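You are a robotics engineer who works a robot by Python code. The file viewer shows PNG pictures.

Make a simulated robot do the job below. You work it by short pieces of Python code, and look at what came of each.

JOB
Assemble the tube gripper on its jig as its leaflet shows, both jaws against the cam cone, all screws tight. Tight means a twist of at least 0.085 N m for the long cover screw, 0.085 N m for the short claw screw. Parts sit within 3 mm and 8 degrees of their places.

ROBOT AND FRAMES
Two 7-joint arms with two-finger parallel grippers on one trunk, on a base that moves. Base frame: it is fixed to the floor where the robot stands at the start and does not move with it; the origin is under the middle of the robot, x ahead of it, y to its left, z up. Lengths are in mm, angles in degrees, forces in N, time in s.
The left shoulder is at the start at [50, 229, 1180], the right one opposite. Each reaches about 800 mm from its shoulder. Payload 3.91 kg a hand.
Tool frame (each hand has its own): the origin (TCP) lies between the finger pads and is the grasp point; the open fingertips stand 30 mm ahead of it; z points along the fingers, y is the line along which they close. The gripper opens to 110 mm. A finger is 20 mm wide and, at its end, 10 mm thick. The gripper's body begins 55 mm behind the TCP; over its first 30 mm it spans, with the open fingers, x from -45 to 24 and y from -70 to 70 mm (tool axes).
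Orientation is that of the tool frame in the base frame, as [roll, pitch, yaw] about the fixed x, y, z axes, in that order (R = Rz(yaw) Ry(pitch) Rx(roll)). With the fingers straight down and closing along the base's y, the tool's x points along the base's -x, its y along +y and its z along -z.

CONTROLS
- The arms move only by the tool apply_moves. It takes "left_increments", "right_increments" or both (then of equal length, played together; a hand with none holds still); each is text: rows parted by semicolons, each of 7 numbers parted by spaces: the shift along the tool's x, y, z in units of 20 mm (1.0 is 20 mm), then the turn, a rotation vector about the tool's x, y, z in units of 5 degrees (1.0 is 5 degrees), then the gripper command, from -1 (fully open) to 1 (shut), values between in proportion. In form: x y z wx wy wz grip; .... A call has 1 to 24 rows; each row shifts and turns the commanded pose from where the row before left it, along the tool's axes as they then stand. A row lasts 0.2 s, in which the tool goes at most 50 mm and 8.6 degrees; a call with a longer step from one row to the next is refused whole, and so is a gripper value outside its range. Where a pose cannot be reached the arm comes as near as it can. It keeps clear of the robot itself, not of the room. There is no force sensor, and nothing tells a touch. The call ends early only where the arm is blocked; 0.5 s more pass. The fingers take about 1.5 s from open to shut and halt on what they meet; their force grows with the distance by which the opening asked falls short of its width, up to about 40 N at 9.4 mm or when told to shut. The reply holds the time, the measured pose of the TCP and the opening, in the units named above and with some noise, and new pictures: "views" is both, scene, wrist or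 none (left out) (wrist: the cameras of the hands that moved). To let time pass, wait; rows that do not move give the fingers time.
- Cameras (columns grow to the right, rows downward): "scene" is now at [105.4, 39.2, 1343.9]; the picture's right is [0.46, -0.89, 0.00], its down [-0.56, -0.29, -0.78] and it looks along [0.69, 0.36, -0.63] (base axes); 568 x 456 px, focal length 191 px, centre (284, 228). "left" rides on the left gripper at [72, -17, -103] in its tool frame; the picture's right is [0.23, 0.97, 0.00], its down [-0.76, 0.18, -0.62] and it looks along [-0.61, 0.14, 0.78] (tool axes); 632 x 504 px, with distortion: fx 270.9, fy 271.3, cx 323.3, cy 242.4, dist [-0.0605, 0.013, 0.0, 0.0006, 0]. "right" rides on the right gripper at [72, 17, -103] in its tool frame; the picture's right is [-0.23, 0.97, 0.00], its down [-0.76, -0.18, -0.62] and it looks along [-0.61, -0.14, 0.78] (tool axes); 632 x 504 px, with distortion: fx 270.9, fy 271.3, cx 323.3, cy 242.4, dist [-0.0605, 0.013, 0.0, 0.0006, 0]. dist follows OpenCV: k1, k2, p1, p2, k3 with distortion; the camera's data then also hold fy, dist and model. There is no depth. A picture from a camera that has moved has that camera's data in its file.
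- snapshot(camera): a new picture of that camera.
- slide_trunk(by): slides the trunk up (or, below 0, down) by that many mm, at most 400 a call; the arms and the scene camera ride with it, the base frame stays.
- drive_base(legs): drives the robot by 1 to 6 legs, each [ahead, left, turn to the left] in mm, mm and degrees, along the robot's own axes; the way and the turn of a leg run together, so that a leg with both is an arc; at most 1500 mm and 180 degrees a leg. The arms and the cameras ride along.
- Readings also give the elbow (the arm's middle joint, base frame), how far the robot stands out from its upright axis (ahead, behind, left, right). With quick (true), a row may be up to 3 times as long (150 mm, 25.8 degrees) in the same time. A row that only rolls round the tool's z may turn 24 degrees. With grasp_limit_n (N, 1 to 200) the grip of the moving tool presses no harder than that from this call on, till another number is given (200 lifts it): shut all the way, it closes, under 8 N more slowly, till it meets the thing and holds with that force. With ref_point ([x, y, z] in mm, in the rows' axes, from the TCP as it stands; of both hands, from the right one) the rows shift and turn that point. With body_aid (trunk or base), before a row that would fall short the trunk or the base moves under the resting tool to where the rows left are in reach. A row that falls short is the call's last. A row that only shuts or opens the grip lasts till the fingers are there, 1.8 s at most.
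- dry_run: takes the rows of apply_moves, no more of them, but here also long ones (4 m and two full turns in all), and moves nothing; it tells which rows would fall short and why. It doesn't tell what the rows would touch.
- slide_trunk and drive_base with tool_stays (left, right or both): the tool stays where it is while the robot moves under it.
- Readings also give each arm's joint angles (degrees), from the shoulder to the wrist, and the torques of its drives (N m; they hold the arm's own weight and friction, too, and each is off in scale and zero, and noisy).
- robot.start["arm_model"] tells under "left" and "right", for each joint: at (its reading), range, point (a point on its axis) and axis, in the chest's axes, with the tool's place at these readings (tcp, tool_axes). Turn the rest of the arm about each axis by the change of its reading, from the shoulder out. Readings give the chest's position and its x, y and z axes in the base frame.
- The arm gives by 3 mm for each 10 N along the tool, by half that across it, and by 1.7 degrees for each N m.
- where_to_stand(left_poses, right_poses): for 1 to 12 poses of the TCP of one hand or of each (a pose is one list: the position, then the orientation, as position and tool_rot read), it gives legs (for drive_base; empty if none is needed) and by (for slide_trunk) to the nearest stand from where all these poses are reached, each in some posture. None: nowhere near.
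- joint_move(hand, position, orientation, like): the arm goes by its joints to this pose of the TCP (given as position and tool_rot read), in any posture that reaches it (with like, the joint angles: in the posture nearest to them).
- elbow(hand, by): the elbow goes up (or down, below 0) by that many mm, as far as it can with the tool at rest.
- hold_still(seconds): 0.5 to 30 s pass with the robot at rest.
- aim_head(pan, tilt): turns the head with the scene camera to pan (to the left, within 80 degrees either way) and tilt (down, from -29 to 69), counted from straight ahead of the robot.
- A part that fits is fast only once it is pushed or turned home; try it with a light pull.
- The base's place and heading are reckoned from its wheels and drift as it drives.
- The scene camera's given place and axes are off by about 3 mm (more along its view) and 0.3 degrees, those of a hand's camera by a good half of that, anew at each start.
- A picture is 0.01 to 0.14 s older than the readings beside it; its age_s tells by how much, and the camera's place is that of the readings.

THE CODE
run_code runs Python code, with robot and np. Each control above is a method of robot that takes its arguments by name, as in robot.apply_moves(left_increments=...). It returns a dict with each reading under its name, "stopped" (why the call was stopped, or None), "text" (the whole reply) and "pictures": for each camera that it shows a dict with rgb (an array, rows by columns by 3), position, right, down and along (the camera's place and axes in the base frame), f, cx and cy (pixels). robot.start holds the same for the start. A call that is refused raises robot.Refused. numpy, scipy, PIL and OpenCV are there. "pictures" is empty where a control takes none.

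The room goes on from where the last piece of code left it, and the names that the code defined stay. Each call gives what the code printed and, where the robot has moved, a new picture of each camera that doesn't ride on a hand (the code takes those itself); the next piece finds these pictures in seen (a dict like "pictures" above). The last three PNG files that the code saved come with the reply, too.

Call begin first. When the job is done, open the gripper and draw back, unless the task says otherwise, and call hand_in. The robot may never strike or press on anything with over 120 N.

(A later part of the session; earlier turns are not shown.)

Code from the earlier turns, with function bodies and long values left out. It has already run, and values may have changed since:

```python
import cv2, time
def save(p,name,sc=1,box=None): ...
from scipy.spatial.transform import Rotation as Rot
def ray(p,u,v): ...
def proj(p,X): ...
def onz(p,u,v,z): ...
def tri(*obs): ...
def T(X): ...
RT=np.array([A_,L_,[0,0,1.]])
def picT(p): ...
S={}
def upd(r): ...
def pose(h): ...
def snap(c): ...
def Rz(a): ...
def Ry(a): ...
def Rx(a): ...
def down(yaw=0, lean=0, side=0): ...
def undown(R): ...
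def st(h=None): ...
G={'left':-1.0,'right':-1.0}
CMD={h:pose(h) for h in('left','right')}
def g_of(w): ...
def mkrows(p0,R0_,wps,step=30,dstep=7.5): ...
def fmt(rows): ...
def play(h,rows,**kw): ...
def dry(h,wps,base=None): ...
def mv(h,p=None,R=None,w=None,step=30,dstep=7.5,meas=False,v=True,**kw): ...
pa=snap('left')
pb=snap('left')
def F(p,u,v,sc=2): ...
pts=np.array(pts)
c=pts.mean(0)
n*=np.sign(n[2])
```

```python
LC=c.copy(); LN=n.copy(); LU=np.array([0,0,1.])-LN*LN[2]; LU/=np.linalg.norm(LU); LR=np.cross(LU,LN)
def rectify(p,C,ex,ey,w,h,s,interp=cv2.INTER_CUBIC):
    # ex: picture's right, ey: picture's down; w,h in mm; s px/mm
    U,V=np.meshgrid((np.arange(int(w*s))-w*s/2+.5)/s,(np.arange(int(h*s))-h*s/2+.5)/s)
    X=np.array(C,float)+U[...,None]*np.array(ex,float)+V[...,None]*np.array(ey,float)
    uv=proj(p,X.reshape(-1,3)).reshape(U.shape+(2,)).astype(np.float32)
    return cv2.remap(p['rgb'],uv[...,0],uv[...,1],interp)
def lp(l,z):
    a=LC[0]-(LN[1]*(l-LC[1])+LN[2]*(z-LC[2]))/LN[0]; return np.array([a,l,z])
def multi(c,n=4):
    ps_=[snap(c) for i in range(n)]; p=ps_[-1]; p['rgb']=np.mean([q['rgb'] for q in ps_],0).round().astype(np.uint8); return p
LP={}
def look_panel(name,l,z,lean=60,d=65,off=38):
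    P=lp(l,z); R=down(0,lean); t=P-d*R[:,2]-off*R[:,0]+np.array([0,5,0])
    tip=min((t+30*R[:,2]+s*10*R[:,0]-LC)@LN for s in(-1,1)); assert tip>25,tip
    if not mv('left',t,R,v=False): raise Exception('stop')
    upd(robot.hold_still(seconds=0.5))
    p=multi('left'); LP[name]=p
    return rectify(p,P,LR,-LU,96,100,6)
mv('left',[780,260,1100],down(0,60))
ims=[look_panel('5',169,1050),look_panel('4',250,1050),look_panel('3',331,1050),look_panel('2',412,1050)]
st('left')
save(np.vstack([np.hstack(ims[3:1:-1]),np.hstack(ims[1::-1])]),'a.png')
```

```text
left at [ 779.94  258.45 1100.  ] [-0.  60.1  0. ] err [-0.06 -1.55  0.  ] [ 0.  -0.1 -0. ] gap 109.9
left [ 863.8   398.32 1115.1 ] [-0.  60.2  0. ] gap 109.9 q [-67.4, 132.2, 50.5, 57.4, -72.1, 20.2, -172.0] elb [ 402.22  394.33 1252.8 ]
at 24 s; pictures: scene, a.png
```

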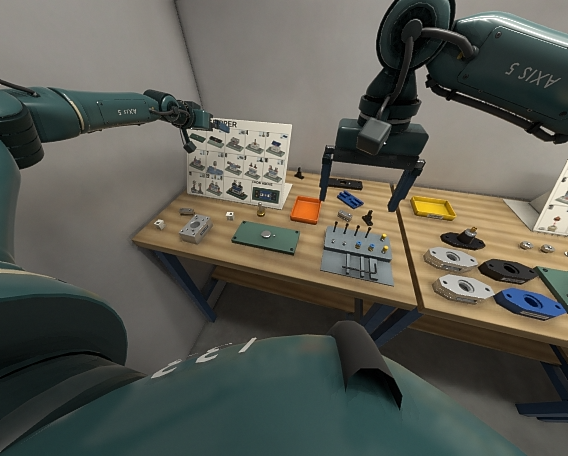

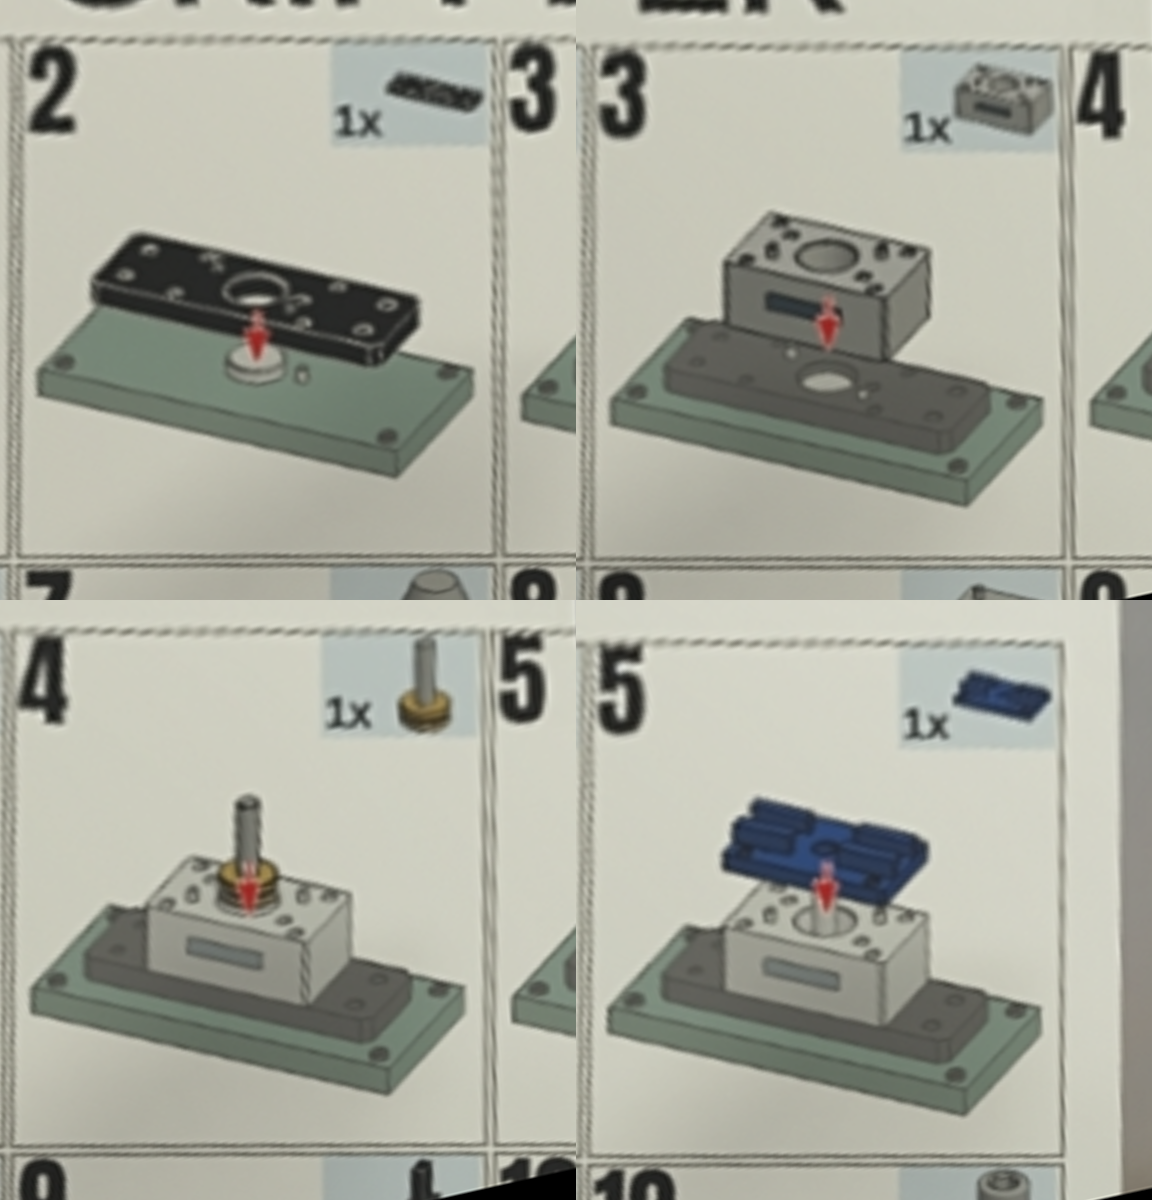

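```python
_mv0=mv
def mv(h,p=None,R=None,w=None,step=30,dstep=7.5,meas=False,v=True,**kw):
    p0,R0_=pose(h) if meas else CMD[h]
    if p is None: p=CMD[h][0]
    if R is None: R=CMD[h][1]
    p=np.array(p,float)
    if w is not None: G[h]=g_of(w)
    ok=play(h,mkrows(p0,R0_,[(p,R,G[h])],step,dstep),**kw)
    extra=[l for l in S['text'].split('\n') if l.split(':')[0] not in S]
    if extra: print('NOTE',extra)
    CMD[h]=(p,R.copy()) if ok else pose(h)
    pm,Rm=pose(h)
    if v or np.linalg.norm(pm-p)>4: print(h,'at',pm,undown(Rm),'err',pm-p,Rot.from_matrix(Rm@R.T).as_rotvec(degrees=True),'gap',S[h+'_finger_gap'])
    return ok
mv('left',[800,380,1080],down(0,60),meas=True); st('left')
ims=[look_panel('7',412,965),look_panel('8',331,965),look_panel('9',250,965),look_panel('10',169,965)]
st('left')
save(np.vstack([np.hstack(ims[:2]),np.hstack(ims[2:])]),'a.png')
save(rectify(LP['7'],lp(492,1005),LR,-LU,96,190,6),'b.png')
```

```text
left at [ 798.79  383.27 1078.3 ] [ 0.1 59.8 -0. ] err [-1.21  3.27 -1.7 ] [-0.   0.2  0.1] gap 109.9
left [ 798.79  383.27 1078.3 ] [ 0.1 59.8 -0. ] gap 109.9 q [-52.9, 125.6, 30.8, 82.1, -115.6, 13.2, -122.9] elb [ 352.64  425.07 1279.3 ]
left at [ 830.29  198.05 1029.3 ] [-0.  59.9  0.2] err [-1.14 24.05 -1.11] [0.1  0.1  0.17] gap 109.9
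left [ 830.29  198.05 1029.2 ] [-0.  59.7 -0. ] gap 109.9 q [-66.9, 146.2, 41.8, 84.8, -145.6, 31.1, -80.0] elb [ 442.48  339.33 1268.1 ]
at 31 s; pictures: scene, a.png, b.png
```

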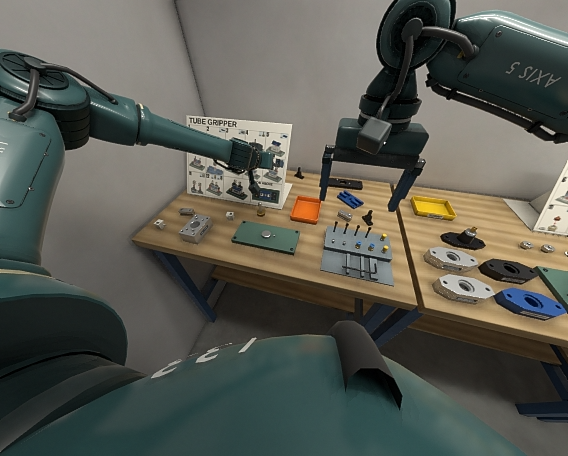

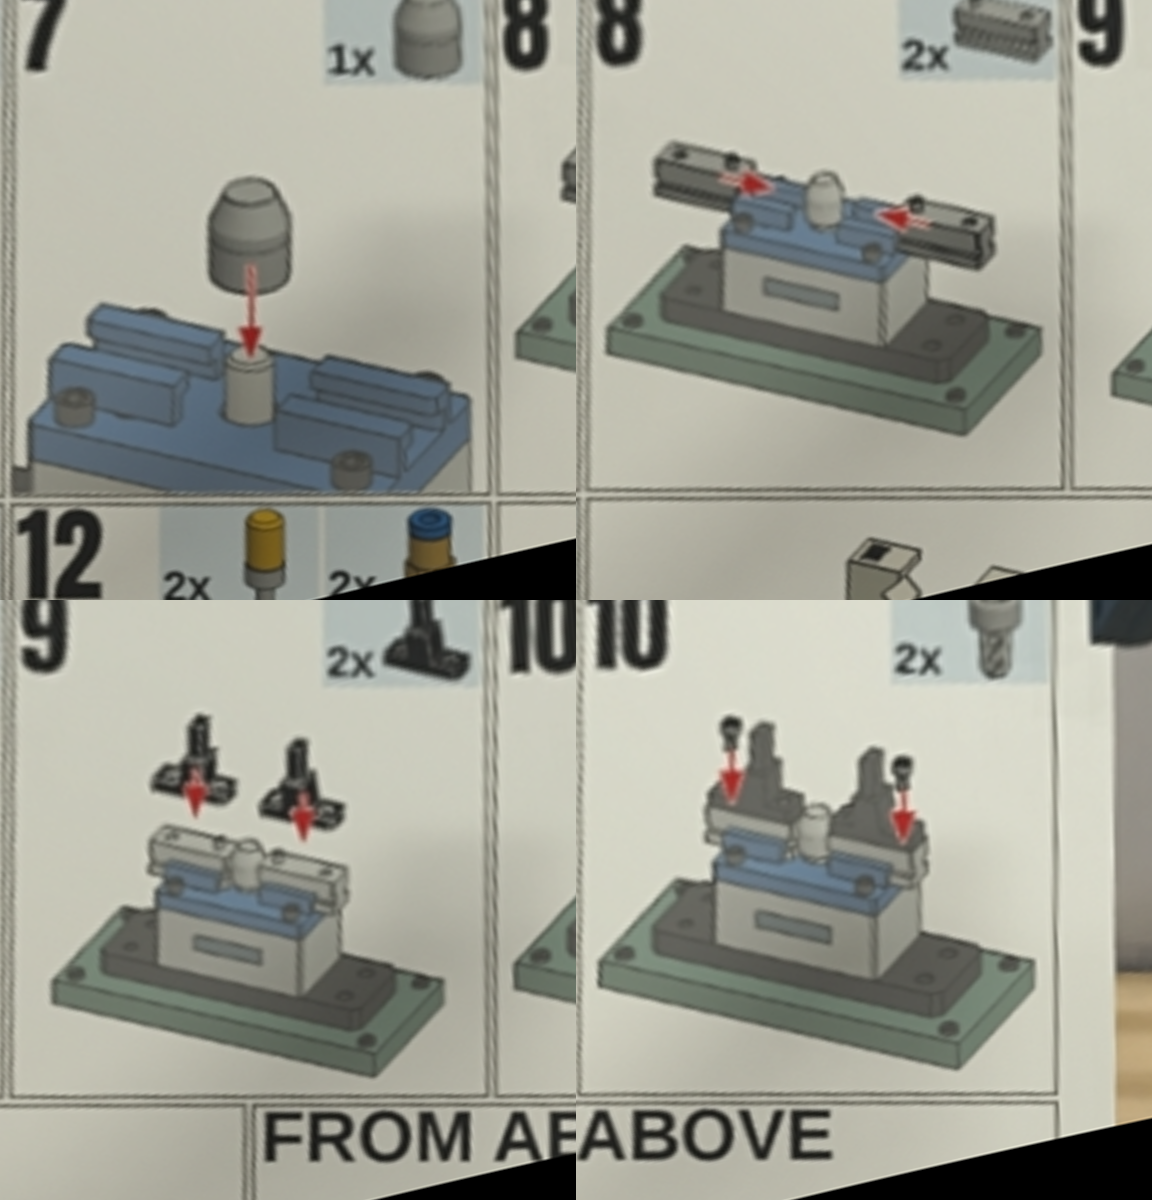

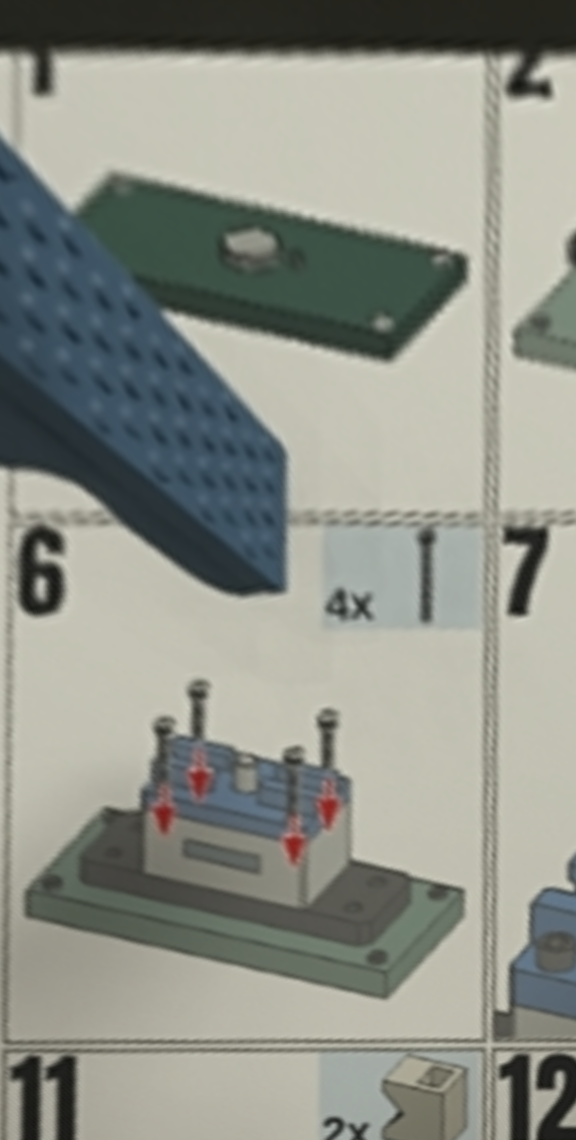

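```python
mv('left',[760,260,1030],down(0,50),meas=True)
r=upd(robot.elbow(hand='left',by=-150)); print(r['text'])
CMD['left']=pose('left')
ims=[look_panel('top',190,885,lean=48,d=75,off=25),look_panel('fin',312,885,lean=48,d=75,off=25),look_panel('12',420,885,lean=48,d=75,off=25)]
st('left')
save(np.vstack([rectify(LP['top'],lp(190,890),LR,-LU,130,90,8),rectify(LP['fin'],lp(312,890),LR,-LU,130,90,8)]),'a.png')
save(rectify(LP['12'],lp(452,890),LR,-LU,170,100,7),'b.png')
```

```text
left at [ 759.91  259.52 1029.1 ] [ 0.3 50.2 -0.5] err [-0.09 -0.48 -0.9 ] [-0.32 -0.2  -0.08] gap 109.9
time_s: 34.0
left_position: [654.0, 465.5, 1029.9]
left_tool_rot: [-179.6, 50.2, -163.1]
left_finger_gap: 109.9
left_joint angles: [-65.8, 126.1, 51.9, 97.9, -127.3, 38.0, -110.9]
left_joint torques: [12.81, 2.93, 7.06, -1.5, -0.49, -0.29, 0.01]
left_elbow: [241.1, 509.9, 1248.2]
left hand out of reach, approached as far as the arm can: row 1
right_position: [556.5, 78.8, 1143.1]
right_tool_rot: [179.8, -0.1, -164.0]
right_finger_gap: 110.3
right_joint angles: [103.7, 18.7, -78.5, 94.4, -75.4, 104.5, -101.1]
right_joint torques: [13.3, -0.97, 5.43, -1.95, -0.07, -0.18, -0.12]
right_elbow: [559.9, -211.0, 1255.0]
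trunk travel left (down, up): [-400.0, 103.0]
robot x, y, heading: [148.5, -8.7, 15.8]
stands out: [647.0, 295.0, 543.0, 371.0]
chest position: [147.4, -7.1, 1178.4]
chest axes: [[0.9611, 0.276, 0.0001], [-0.276, 0.9611, 0.0002], [0.0, -0.0002, 1.0]]
head pan, tilt: [15.1, 45.0]
left at [783.16 204.48 963.1 ] [-0.2 48.5  0. ] err [-2.3   9.48  9.34] [-0.  -0.5 -0.2] gap 109.9
left at [783.8  327.74 965.7 ] [-0.2 48.5 -0.1] err [-3.16 10.74 11.94] [-0.07 -0.5  -0.27] gap 109.9
left at [784.32 437.98 961.3 ] [-0.2 48.5 -0.1] err [-3.97 12.98  7.54] [-0.07 -0.5  -0.27] gap 109.9
left [784.42 437.64 961.1 ] [-0.2 48.5  0. ] gap 109.9 q [-62.4, 139.5, 5.9, 68.1, -127.2, -9.4, -92.4] elb [ 411.63  379.   1268.9 ]
at 39 s; pictures: scene, a.png, b.png
```

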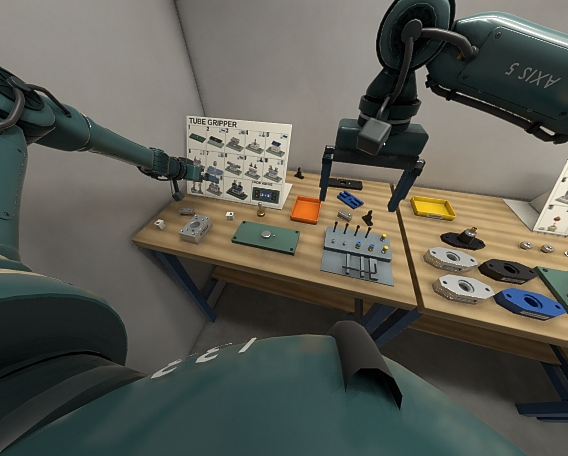

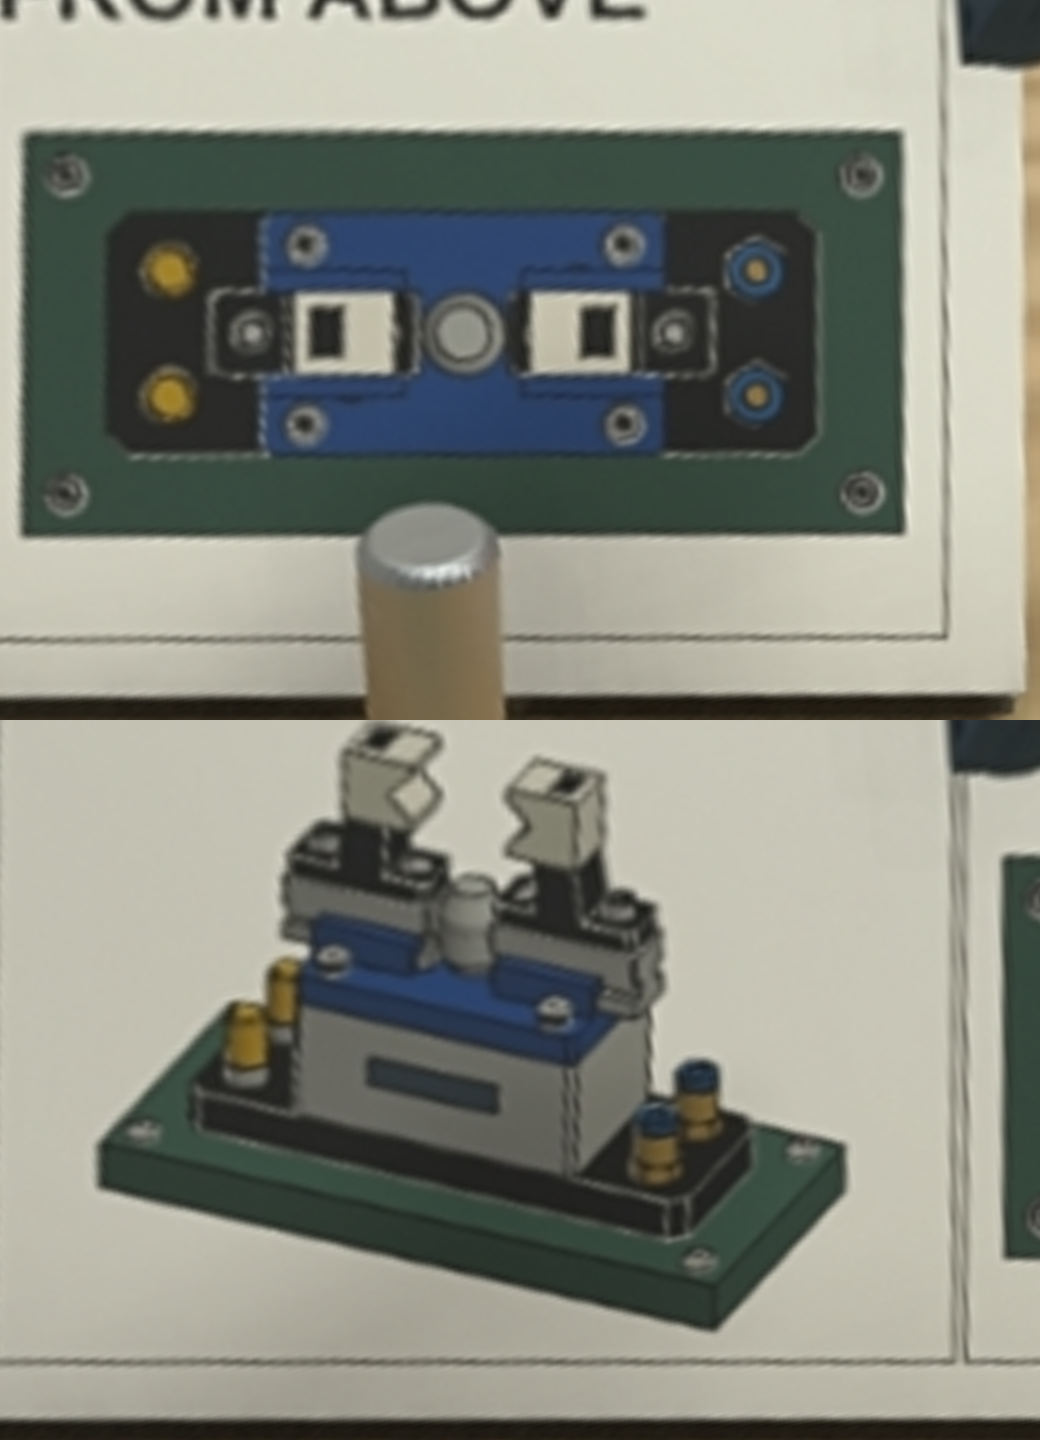

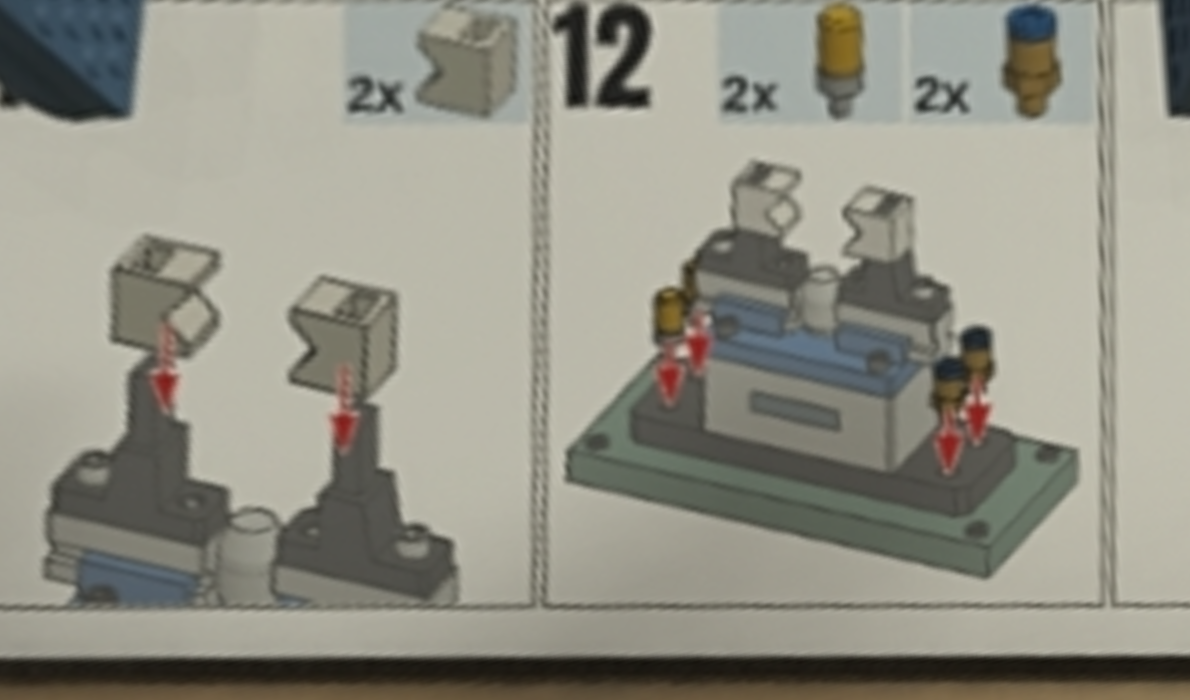

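```python
AM=robot.start['arm_model']
def chest():
    return RT@np.array(S['chest position'],float), RT@np.array(S['chest axes'],float).T
def fk(h,q,full=False,ch=None):
    m=AM[h]; R=np.eye(3); t=np.zeros(3); pts=[];axs=[]
    for i in range(7):
        ax=np.array(m['axis'][i]);ax=ax/np.linalg.norm(ax); pt=np.array(m['point'][i])
        pts.append(R@pt+t); axs.append(R@ax)
        Ri=Rot.from_rotvec(ax*np.radians(q[i]-m['at'][i])).as_matrix()
        t=t+R@(pt-Ri@pt); R=R@Ri
    p=R@np.array(m['tcp'])+t; Rt=R@np.array(m['tool_axes']).T
    cp,cR=ch or chest()
    if full: return cR@p+cp,cR@Rt,np.array(pts)@cR.T+cp,np.array(axs)@cR.T
    return cR@p+cp,cR@Rt
def ik(h,p,R,q0,ch=None,it=80,pull=0.0):
    q=np.array(q0,float); rg=np.array(AM[h]['range']); mid=rg.mean(1); hw=(rg[:,1]-rg[:,0])/2
    for k in range(it):
        pp,RR,pts,axs=fk(h,q,True,ch)
        e=np.r_[(p-pp)/300,Rot.from_matrix(R@RR.T).as_rotvec()]
        J=np.vstack([np.cross(axs,pp-pts).T/300,axs.T])
        Jp=J.T@np.linalg.inv(J@J.T+1e-4*np.eye(6))
        dq=Jp@e
        if pull and k<it-15:
            x=(q-mid)/hw; dq+=(np.eye(7)-Jp@J)@(-pull*x**5)
        m=np.abs(dq).max()
        if m>.3: dq*=.3/m
        q=np.clip(q+np.degrees(dq),rg[:,0],rg[:,1])
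        if not pull and np.linalg.norm(e)<1e-4: break
    pp,RR=fk(h,q,ch=ch)
    return q,np.linalg.norm(p-pp)+300*np.linalg.norm(Rot.from_matrix(R@RR.T).as_rotvec())
def postures(h,p,R,n=25,ch=None,pull=0.3):
    rg=np.array(AM[h]['range']); rs=np.random.RandomState(0); out=[]
    for i in range(n):
        q,e=ik(h,np.array(p,float),R,rs.uniform(rg[:,0],rg[:,1]),ch,pull=pull)
        if e<2 and not any(np.abs(q-o[1]).max()<12 for o in out):
            out.append((np.min(np.minimum(q-rg[:,0],rg[:,1]-q)),q,fk(h,q,True,ch)[2][3]))
    return sorted(out,key=lambda o:-o[0])
for h in('left','right'):
    p,R=fk(h,S[h+'_joint angles']); print(p-pose(h)[0],Rot.from_matrix(R@pose(h)[1].T).as_rotvec(degrees=True))
mv('left',[700,330,1050],down(0,35),meas=True); mv('left',[600,300,1050],down(0,0)); st()
for h in('left','right'):
    for o in postures(h,[660,140,920],down(0)): print(h,np.round(o[0]),o[1].round(),o[2].round())
```

```text
[ 1.18 -0.16  1.54] [ 0.08 -0.06  0.06]
[-0.9  -0.42  0.58] [-0.17 -0.04  0.04]
left at [ 743.15  376.9  1008.  ] [-0.1 42.   0.2] err [ 43.15  46.9  -42.  ] [ 0.15 -7.    0.02] gap 109.9
left at [ 739.67  378.88 1008.1 ] [-0.  41.7 -0. ] err [139.67  78.88 -41.9 ] [ -0.  -41.7  -0. ] gap 109.9
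left [ 739.67  378.88 1008.1 ] [-0.  41.7 -0. ] gap 109.9 q [-45.0, 147.6, -4.3, 87.7, -156.2, -5.4, -55.8] elb [ 391.89  346.38 1350.3 ]
right [ 555.88  -83.28 1142.9 ] [-0.6 -0.1  0.1] gap 110.3 q [103.7, 18.7, -78.5, 94.4, -75.4, 104.4, -101.1] elb [ 477.14 -362.1  1255.7 ]
left 34.0 [  86.   37.  -97.   85.  -92.   81. -131.] [ 450.  349. 1160.]
left 31.0 [ 82.  38. -90.  85.  84. -84.  49.] [ 448.  350. 1142.]
at 41 s; pictures: scene
```

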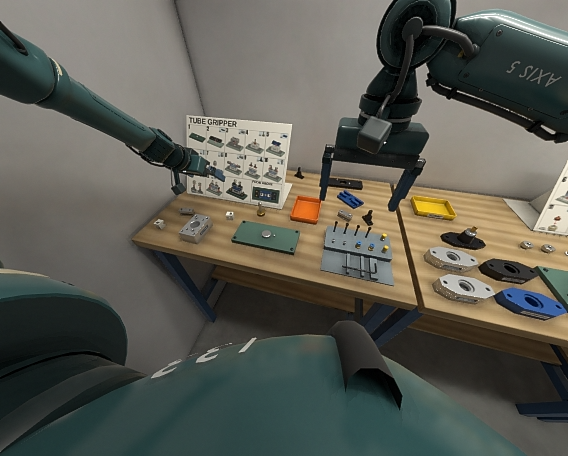

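```python
print(S['text'])
mv('right',[480,-330,1130],down(0),meas=True); st('right')
def sweep(h,q0,q1,n=11):
    for s in np.linspace(0,1,n):
        q=np.array(q0)*(1-s)+np.array(q1)*s; p,R,pts,_=fk(h,q,True); print(p.round(),'elb',pts[3].round(),'wr',pts[5].round())
qa,e=ik('left',np.array([560,230,1130.]),down(0),[-20.9, 117.7, 37.4, 130.3, -61.6, 83.4, -127.5]); print(qa,e)
sweep('left',S['left_joint angles'],qa)
qb,e=ik('left',np.array([560,150,1100.]),down(0),[86,37,-97,85,-92,81,-131],pull=.3); print(qb,e)
sweep('left',qa,qb)
```

```text
time_s: 41.4
left_position: [600.6, 574.4, 1008.1]
left_tool_rot: [-180.0, 41.7, -163.4]
left_finger_gap: 109.9
left_joint angles: [-45.0, 147.6, -4.3, 87.7, -156.2, -5.4, -55.8]
left_joint torques: [12.98, 5.73, 3.06, -4.52, -0.04, 0.5, -0.04]
left_elbow: [276.6, 443.9, 1350.3]
left hand out of reach, approached as far as the arm can: row 1 (row 1: joint 2, 5 at its end (1 is at the shoulder); short by 19.0 mm and 6.0 degrees)
right_position: [556.5, 79.0, 1142.9]
right_tool_rot: [179.9, -0.1, -164.0]
right_finger_gap: 110.3
right_joint angles: [103.7, 18.7, -78.5, 94.4, -75.4, 104.4, -101.1]
right_joint torques: [12.86, -1.13, 5.1, -2.58, -0.05, -0.11, -0.18]
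right_elbow: [560.7, -210.7, 1255.7]
left joints allow a turn about the tool's z of: [120.0, -230.0]
trunk travel left (down, up): [-399.0, 104.0]
robot x, y, heading: [148.5, -8.7, 15.8]
stands out: [624.0, 295.0, 504.0, 371.0]
chest position: [146.6, -7.4, 1178.5]
chest axes: [[0.9612, 0.276, 0.0], [-0.276, 0.9612, 0.0], [0.0, 0.0, 1.0]]
head pan, tilt: [15.1, 45.0]
right at [ 479.33 -330.93 1132.4 ] [-0.1  0.2  0.2] err [-0.67 -0.93  2.4 ] [ 0.2 -0.2 -0.1] gap 110.3
right [ 479.33 -330.93 1132.4 ] [-0.1  0.2  0.2] gap 110.3 q [107.9, 68.4, -81.1, 122.5, -70.0, 107.2, -122.8] elb [ 310.26 -562.06 1227.1 ]
[ -32.19  130.14   40.85  106.6   -57.76   82.15 -140.49] 3.749365055924419e-07
[ 740.  379. 1007.] elb [ 393.  346. 1350.] wr [ 614.  379. 1149.]
[ 757.  370. 1030.] elb [ 386.  353. 1351.] wr [ 615.  361. 1157.]
[ 763.  366. 1050.] elb [ 379.  359. 1352.] wr [ 616.  343. 1168.]
[ 761.  362. 1065.] elb [ 372.  365. 1353.] wr [ 615.  326. 1181.]
[ 751.  357. 1075.] elb [ 365.  372. 1354.] wr [ 613.  309. 1197.]
[ 733.  346. 1081.] elb [ 357.  378. 1354.] wr [ 609.  293. 1214.]
[ 709.  330. 1085.] elb [ 350.  384. 1354.] wr [ 604.  277. 1234.]
[ 679.  309. 1089.] elb [ 342.  390. 1354.] wr [ 596.  263. 1254.]
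[ 644.  283. 1097.] elb [ 334.  396. 1353.] wr [ 586.  251. 1276.]
[ 604.  256. 1111.] elb [ 327.  401. 1352.] wr [ 574.  240. 1298.]
[ 560.  230. 1130.] elb [ 319.  407. 1350.] wr [ 560.  230. 1320.]
[ 113.43   49.28  -98.61  109.41  -72.63   93.74 -119.87] 4.69438050414488e-13
[ 560.  230. 1130.] elb [ 319.  407. 1350.] wr [ 560.  230. 1320.]
[ 545.  301. 1143.] elb [ 264.  437. 1340.] wr [ 534.  306. 1333.]
[ 524.  348. 1138.] elb [ 221.  461. 1310.] wr [ 507.  368. 1326.]
[ 509.  369. 1118.] elb [ 198.  478. 1268.] wr [ 488.  408. 1302.]
[ 507.  362. 1092.] elb [ 196.  487. 1223.] wr [ 486.  423. 1271.]
[ 516.  333. 1071.] elb [ 216.  489. 1184.] wr [ 500.  412. 1243.]
[ 530.  290. 1061.] elb [ 251.  484. 1159.] wr [ 524.  378. 1229.]
[ 543.  241. 1062.] elb [ 296.  471. 1155.] wr [ 548.  326. 1231.]
[ 552.  196. 1070.] elb [ 340.  452. 1173.] wr [ 564.  265. 1247.]
[ 556.  163. 1083.] elb [ 376.  428. 1211.] wr [ 567.  204. 1269.]
[ 560.  150. 1100.] elb [ 395.  400. 1264.] wr [ 560.  150. 1290.]
at 44 s; pictures: scene
```

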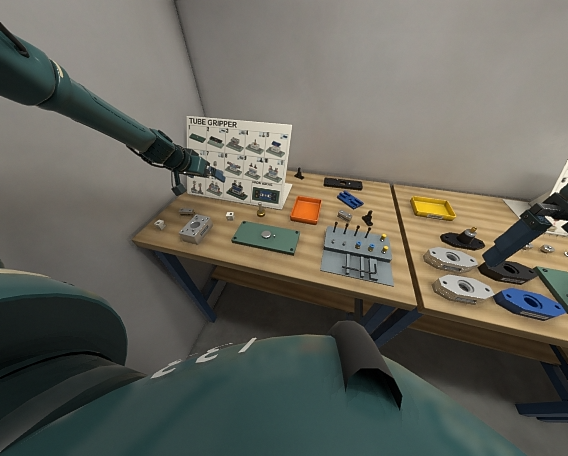

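```python
def play(h,rows,**kw):
    for i in range(0,len(rows),24):
        r=upd(robot.apply_moves(**{h+'_increments':fmt(rows[i:i+24])},**kw))
        bad=[l for l in r['text'].split('\n') if 'out of reach' in l or 'blocked' in l]
        if bad: print('SHORT',bad)
        if r['stopped'] or bad: return False
    return True
def jm(h,p,R,like=None):
    kw={} if like is None else {'like':[float(x) for x in like]}
    r=upd(robot.joint_move(hand=h,position=[float(x) for x in RT.T@np.array(p,float)],orientation=[float(x) for x in Rot.from_matrix(RT.T@R).as_euler('xyz',degrees=True)],**kw))
    CMD[h]=(np.array(p,float),R.copy()); st(h); return r
jm('left',[560,230,1130],down(0),qa)
r=upd(robot.drive_base(legs=[[0,-25,0]])); print(S['robot x, y, heading'])
CMD={h:pose(h) for h in('left','right')}
r=jm('left',[560,125,1100],down(0),qb); print(r['text'])
```

```text
left [ 561.21  230.06 1130.4 ] [-0.1 -0.1 -0. ] gap 109.9 q [-31.4, 130.7, 39.9, 106.1, -56.8, 82.0, -141.4] elb [ 317.64  402.53 1350.7 ]
[156.1, -34.3, 15.8]
left [ 560.84  124.15 1100.4 ] [0.1 0.2 0.1] gap 109.9 q [110.7, 49.6, -95.2, 109.3, -74.0, 95.6, -119.5] elb [ 395.62  376.05 1256.7 ]
time_s: 52.8
left_position: [502.0, 279.2, 1100.4]
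left_tool_rot: [179.9, 0.2, -163.3]
left_finger_gap: 109.9
left_joint angles: [110.7, 49.6, -95.2, 109.3, -74.0, 95.6, -119.5]
left_joint torques: [11.46, -1.4, 7.01, -1.81, -0.05, 0.17, 0.05]
left_elbow: [271.7, 473.4, 1256.7]
right_position: [561.0, -205.4, 1131.5]
right_tool_rot: [179.9, 0.1, -163.5]
right_finger_gap: 110.3
right_joint angles: [107.7, 68.2, -80.7, 122.4, -70.0, 107.5, -122.6]
right_joint torques: [8.69, -3.46, 4.63, -3.13, 0.0, -0.03, -0.14]
right_elbow: [462.3, -474.6, 1224.3]
trunk travel left (down, up): [-399.0, 104.0]
robot x, y, heading: [156.1, -34.5, 15.8]
stands out: [466.0, 295.0, 515.0, 574.0]
chest position: [154.1, -32.3, 1180.3]
chest axes: [[0.9611, 0.2762, 0.0], [-0.2762, 0.9611, 0.0001], [0.0, -0.0001, 1.0]]
head pan, tilt: [15.1, 45.0]
at 53 s; pictures: scene
```

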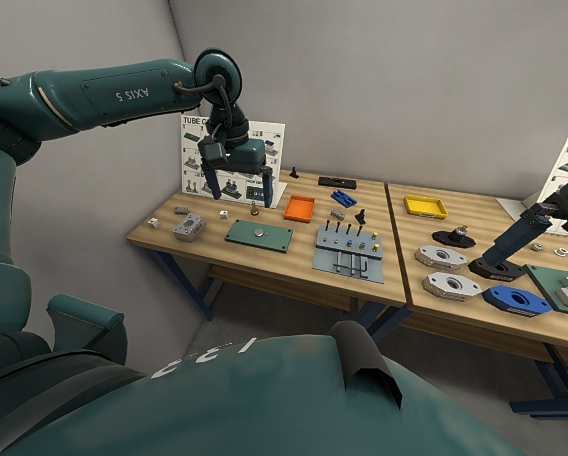

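```python
mv('left',[470,100,1000],down(0,-20)); pa=snap('left'); save(pa,'a.png',2)
mv('left',[450,200,900],down(0,15)); pb=snap('left'); save(pb['rgb'][::-1,::-1],'b.png',2); st('left')
```

```text
left at [ 467.48  100.43 1000.9 ] [  0.2 -20.    0.2] err [-2.52  0.43  0.9 ] [0.19 0.   0.13] gap 109.9
left at [449.97 200.61 900.7 ] [-0.  15.1 -0.1] err [-0.03  0.61  0.7 ] [-0.1  -0.1  -0.03] gap 109.9
left [449.97 200.61 900.7 ] [-0.  15.1 -0.1] gap 109.9 q [88.0, 80.4, -113.1, 142.4, -125.1, 69.3, -110.2] elb [ 262.31  455.65 1167.3 ]
at 56 s; pictures: scene, a.png, b.png
```

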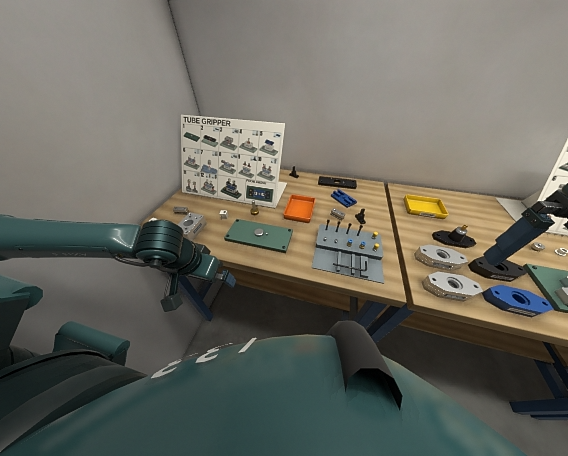

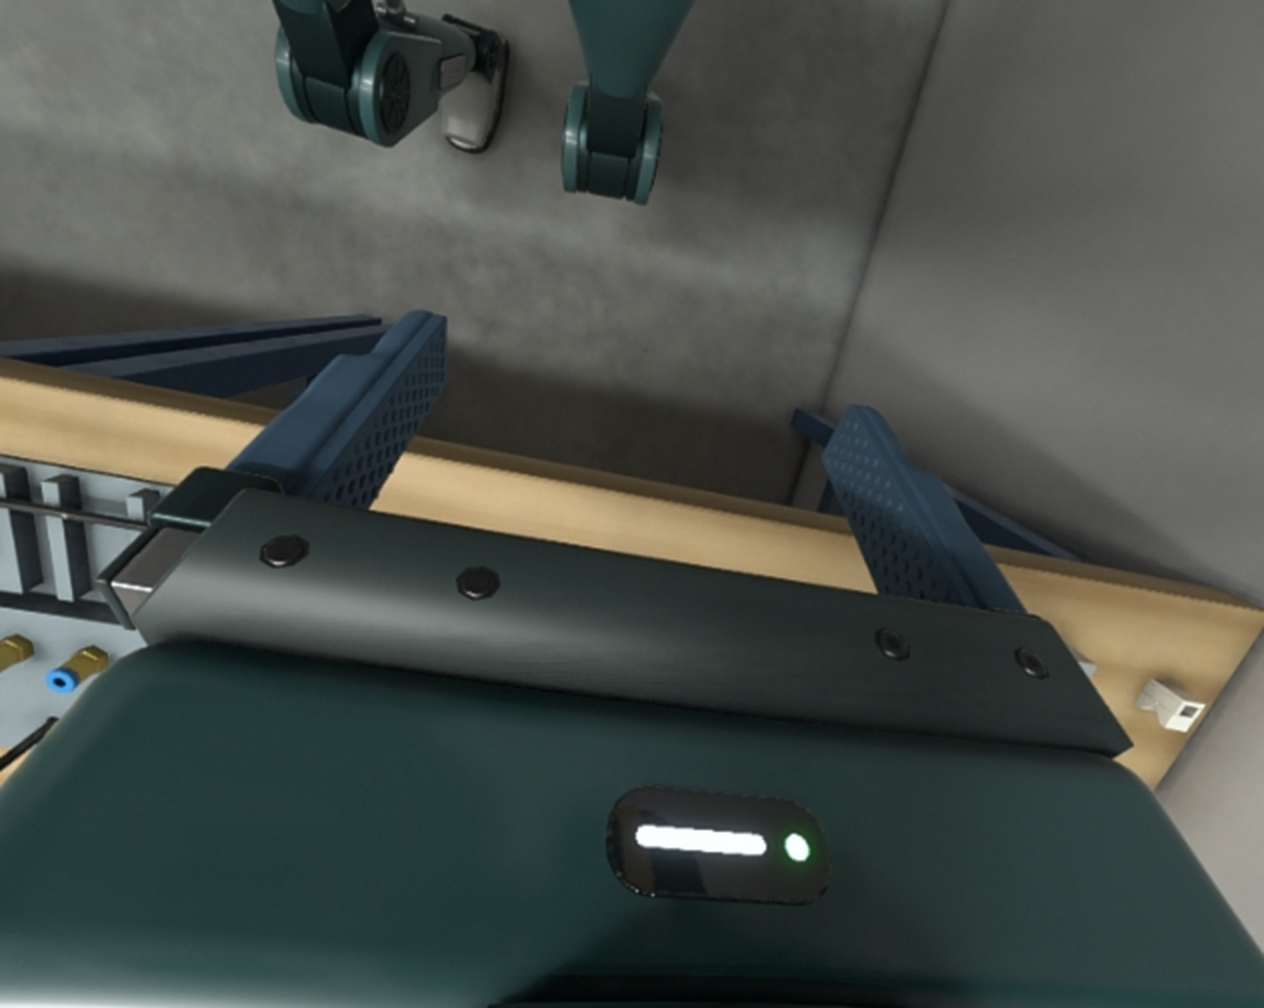

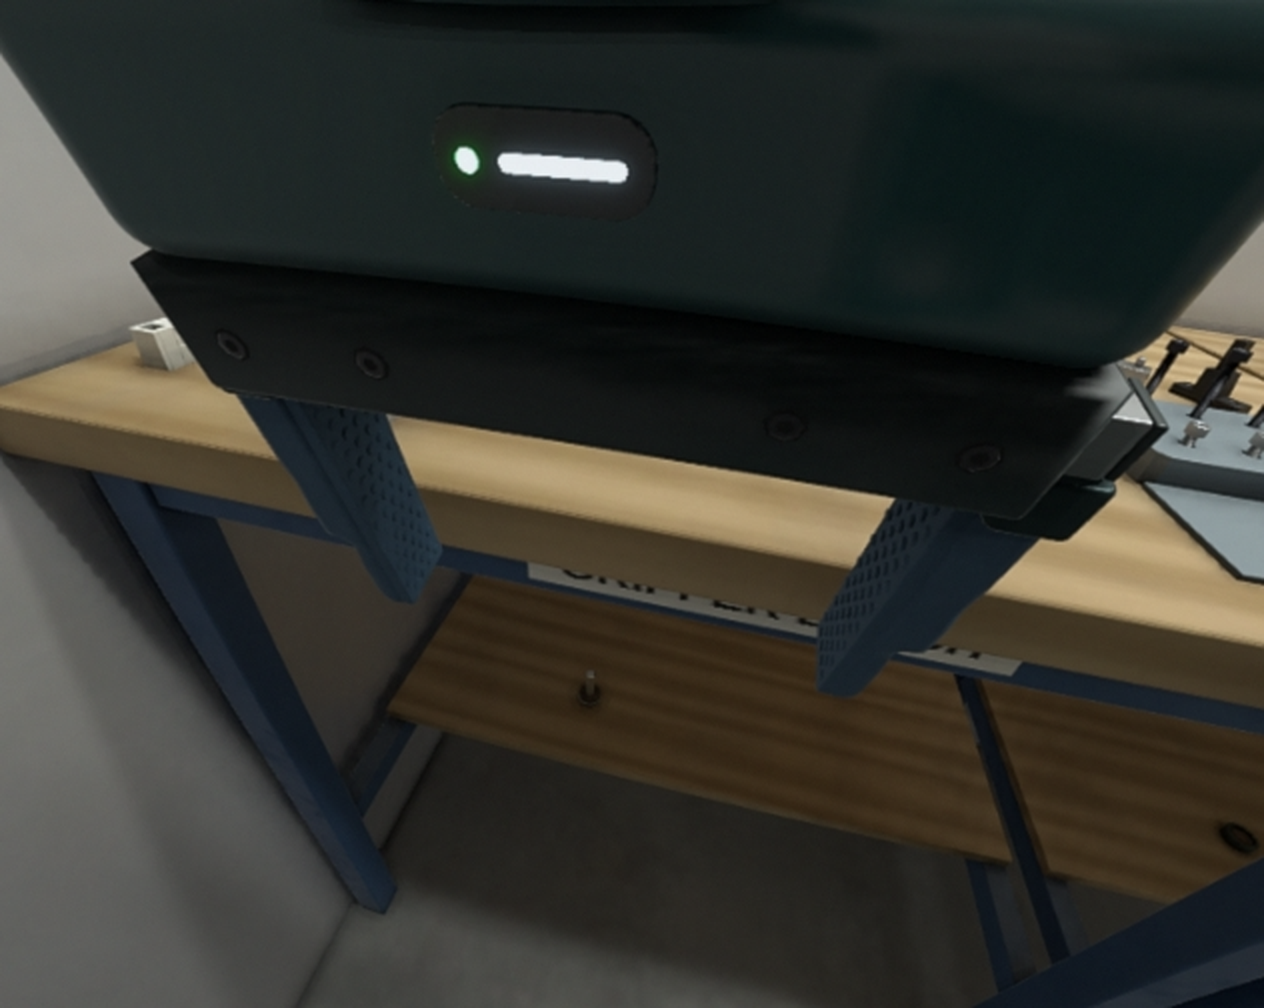

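```python
save(pb['rgb'][::-1,::-1],'c.png',10,(265,320,325,370))
mv('left',[450,200,1050],down(0,0))
mv('left',[700,380,1060],down(0,0)); pa=multi('left'); save(pa['rgb'][::-1,::-1],'a.png',2)
mv('left',[720,100,1060],down(0,10)); pb=multi('left'); save(pb['rgb'][::-1,::-1],'b.png',2); st('left')
```

```text
left at [ 447.02  199.82 1049.9 ] [-0.  -0.2  0.1] err [-2.98 -0.18 -0.1 ] [ 0.1  0.2 -0. ] gap 109.9
SHORT ['left hand out of reach, approached as far as the arm can: row 11 (row 11: joint 7 at its end (1 is at the shoulder); short by 13.0 mm and 0.0 degrees)']
left at [ 685.39  373.56 1057.8 ] [-0.  -0.2  0.1] err [-14.61  -6.44  -2.2 ] [ 0.1  0.2 -0. ] gap 109.9
left at [ 721.92   98.46 1060.7 ] [-0. 10. -0.] err [ 1.92 -1.54  0.7 ] [-0. -0. -0.] gap 109.9
left [ 721.92   98.46 1060.7 ] [-0. 10. -0.] gap 109.9 q [96.8, 31.3, -87.7, 75.5, -92.9, 90.0, -135.5] elb [ 463.45  299.06 1210.5 ]
at 62 s; pictures: scene, c.png, a.png, b.png
```

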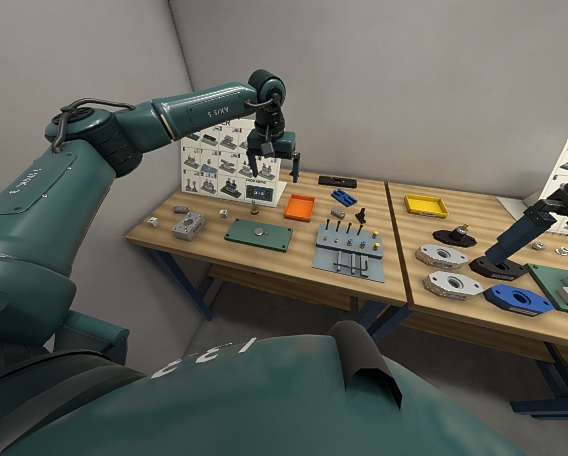

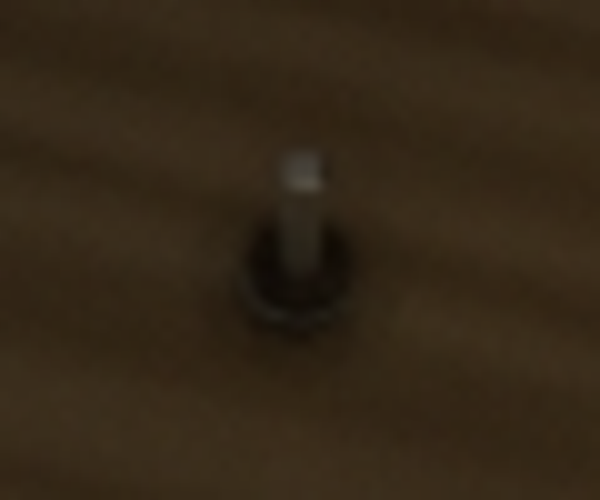

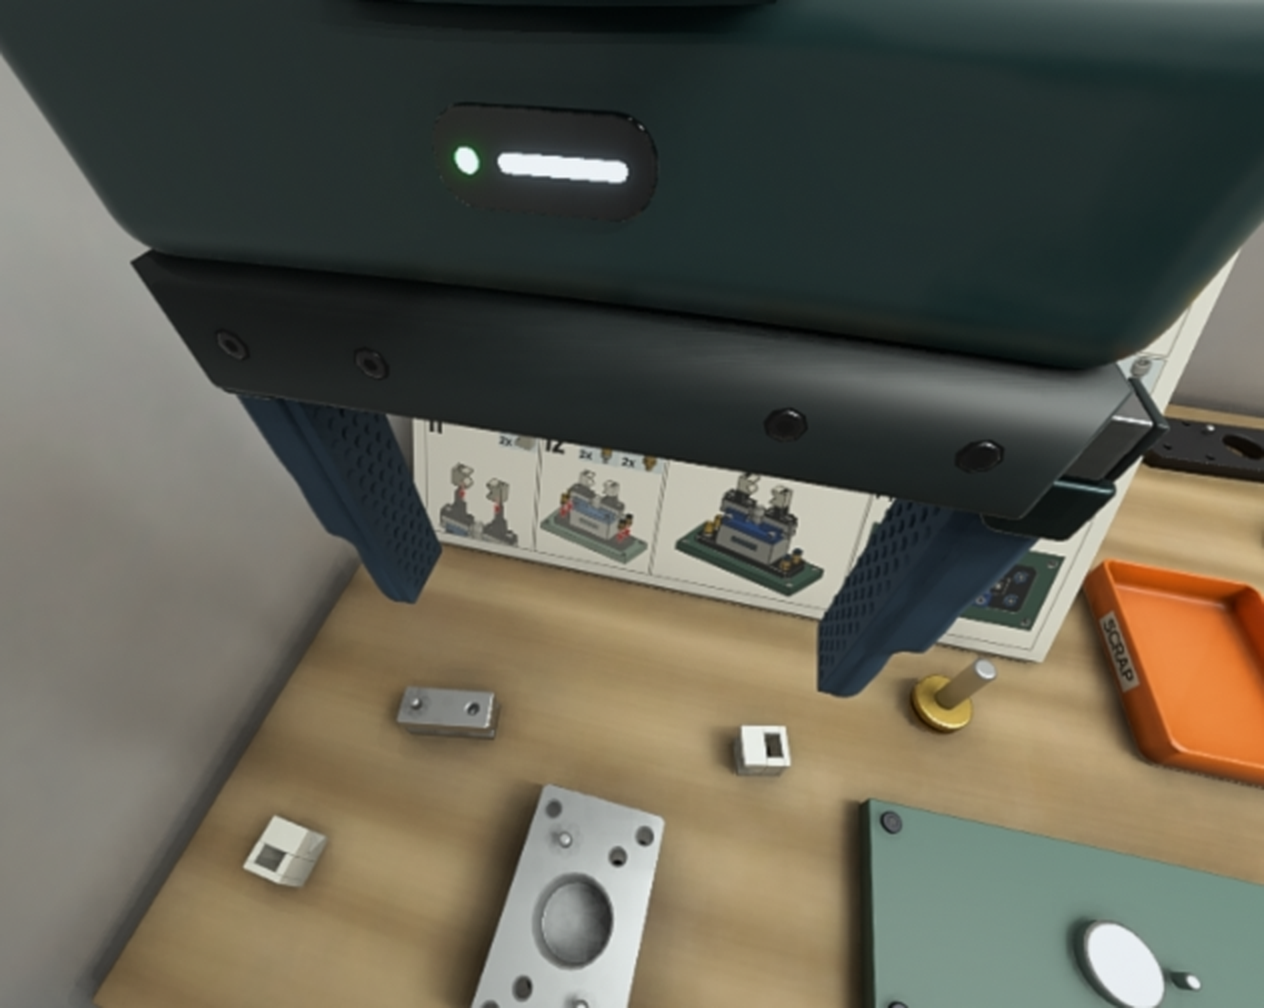

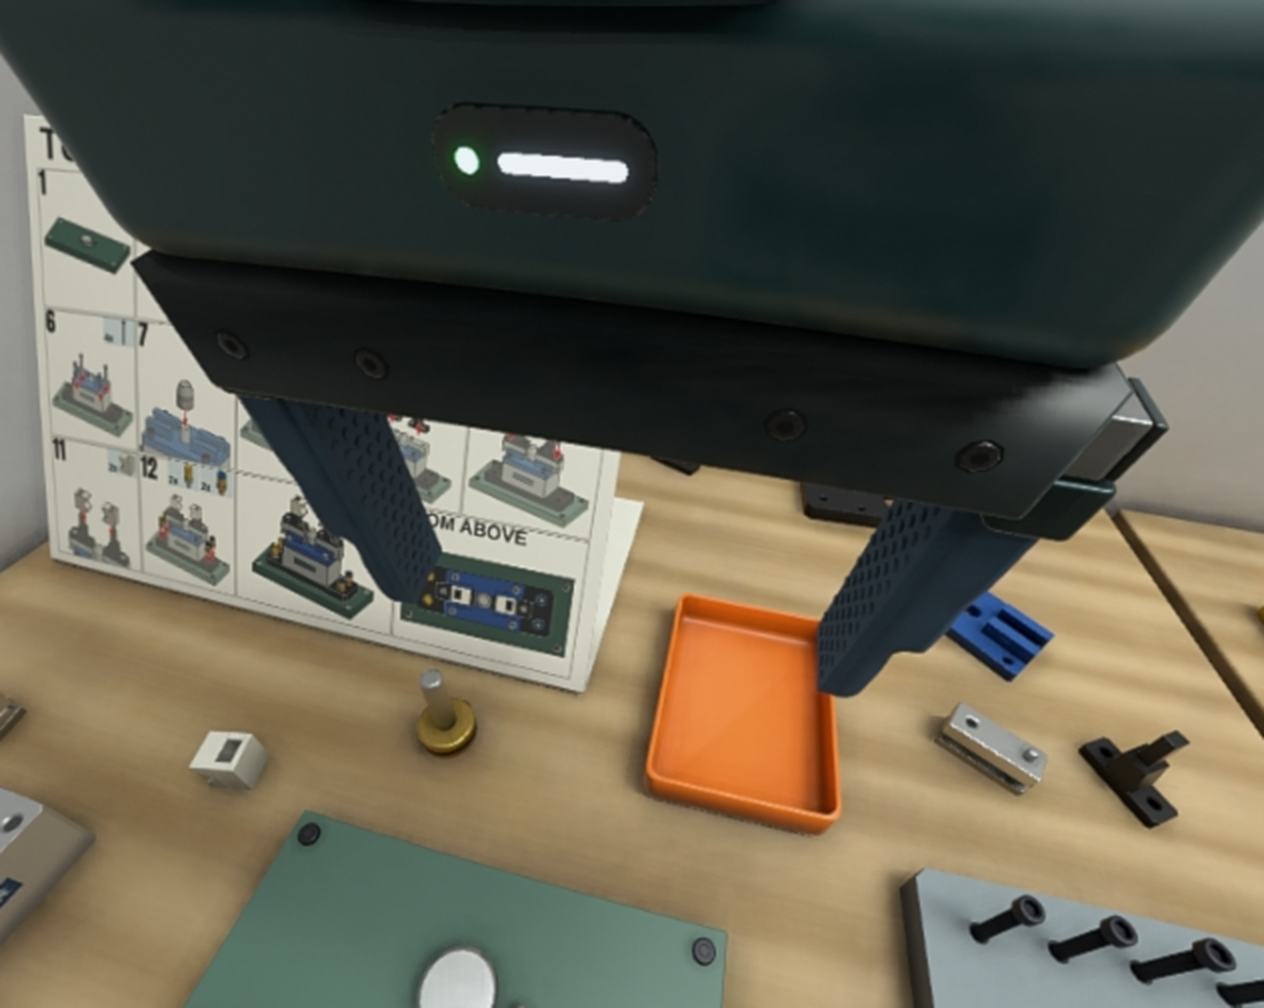

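```python
mv('left',[560,200,1100],down(0,0))
mv('right',[660,-170,1020],down(0,0),meas=True); pa=multi('right'); save(pa['rgb'][::-1,::-1],'a.png',2)
mv('right',[480,-200,1020],down(0,-45)); pb=multi('right'); save(pb,'b.png',1.5)
mv('right',[480,-330,1020],down(-20,-45)); pc=multi('right'); save(pc,'c.png',1.5); st('right')
```

```text
left at [ 568.83  198.88 1102.4 ] [-0.   0.3 -0. ] err [ 8.83 -1.12  2.4 ] [-0.  -0.3 -0. ] gap 109.9
right at [ 659.66 -169.52 1020.9 ] [-0.2 -0.   0.2] err [-0.34  0.48  0.9 ] [ 0.2 -0.  -0.2] gap 110.3
right at [ 481.37 -201.94 1021.2 ] [ -0.  -45.2  -0.1] err [ 1.37 -1.94  1.2 ] [-0.07  0.2   0.07] gap 110.3
right at [ 480.94 -328.7  1019.7 ] [-20.  -45.2   0.3] err [ 0.94  1.3  -0.3 ] [ 0.27  0.12 -0.21] gap 110.3
right [ 480.94 -328.7  1019.7 ] [-20.  -45.2   0.3] gap 110.3 q [90.3, 57.1, -95.8, 98.4, -50.4, 105.9, -115.3] elb [ 370.87 -557.91 1183.7 ]
at 70 s; pictures: scene, a.png, b.png, c.png
```

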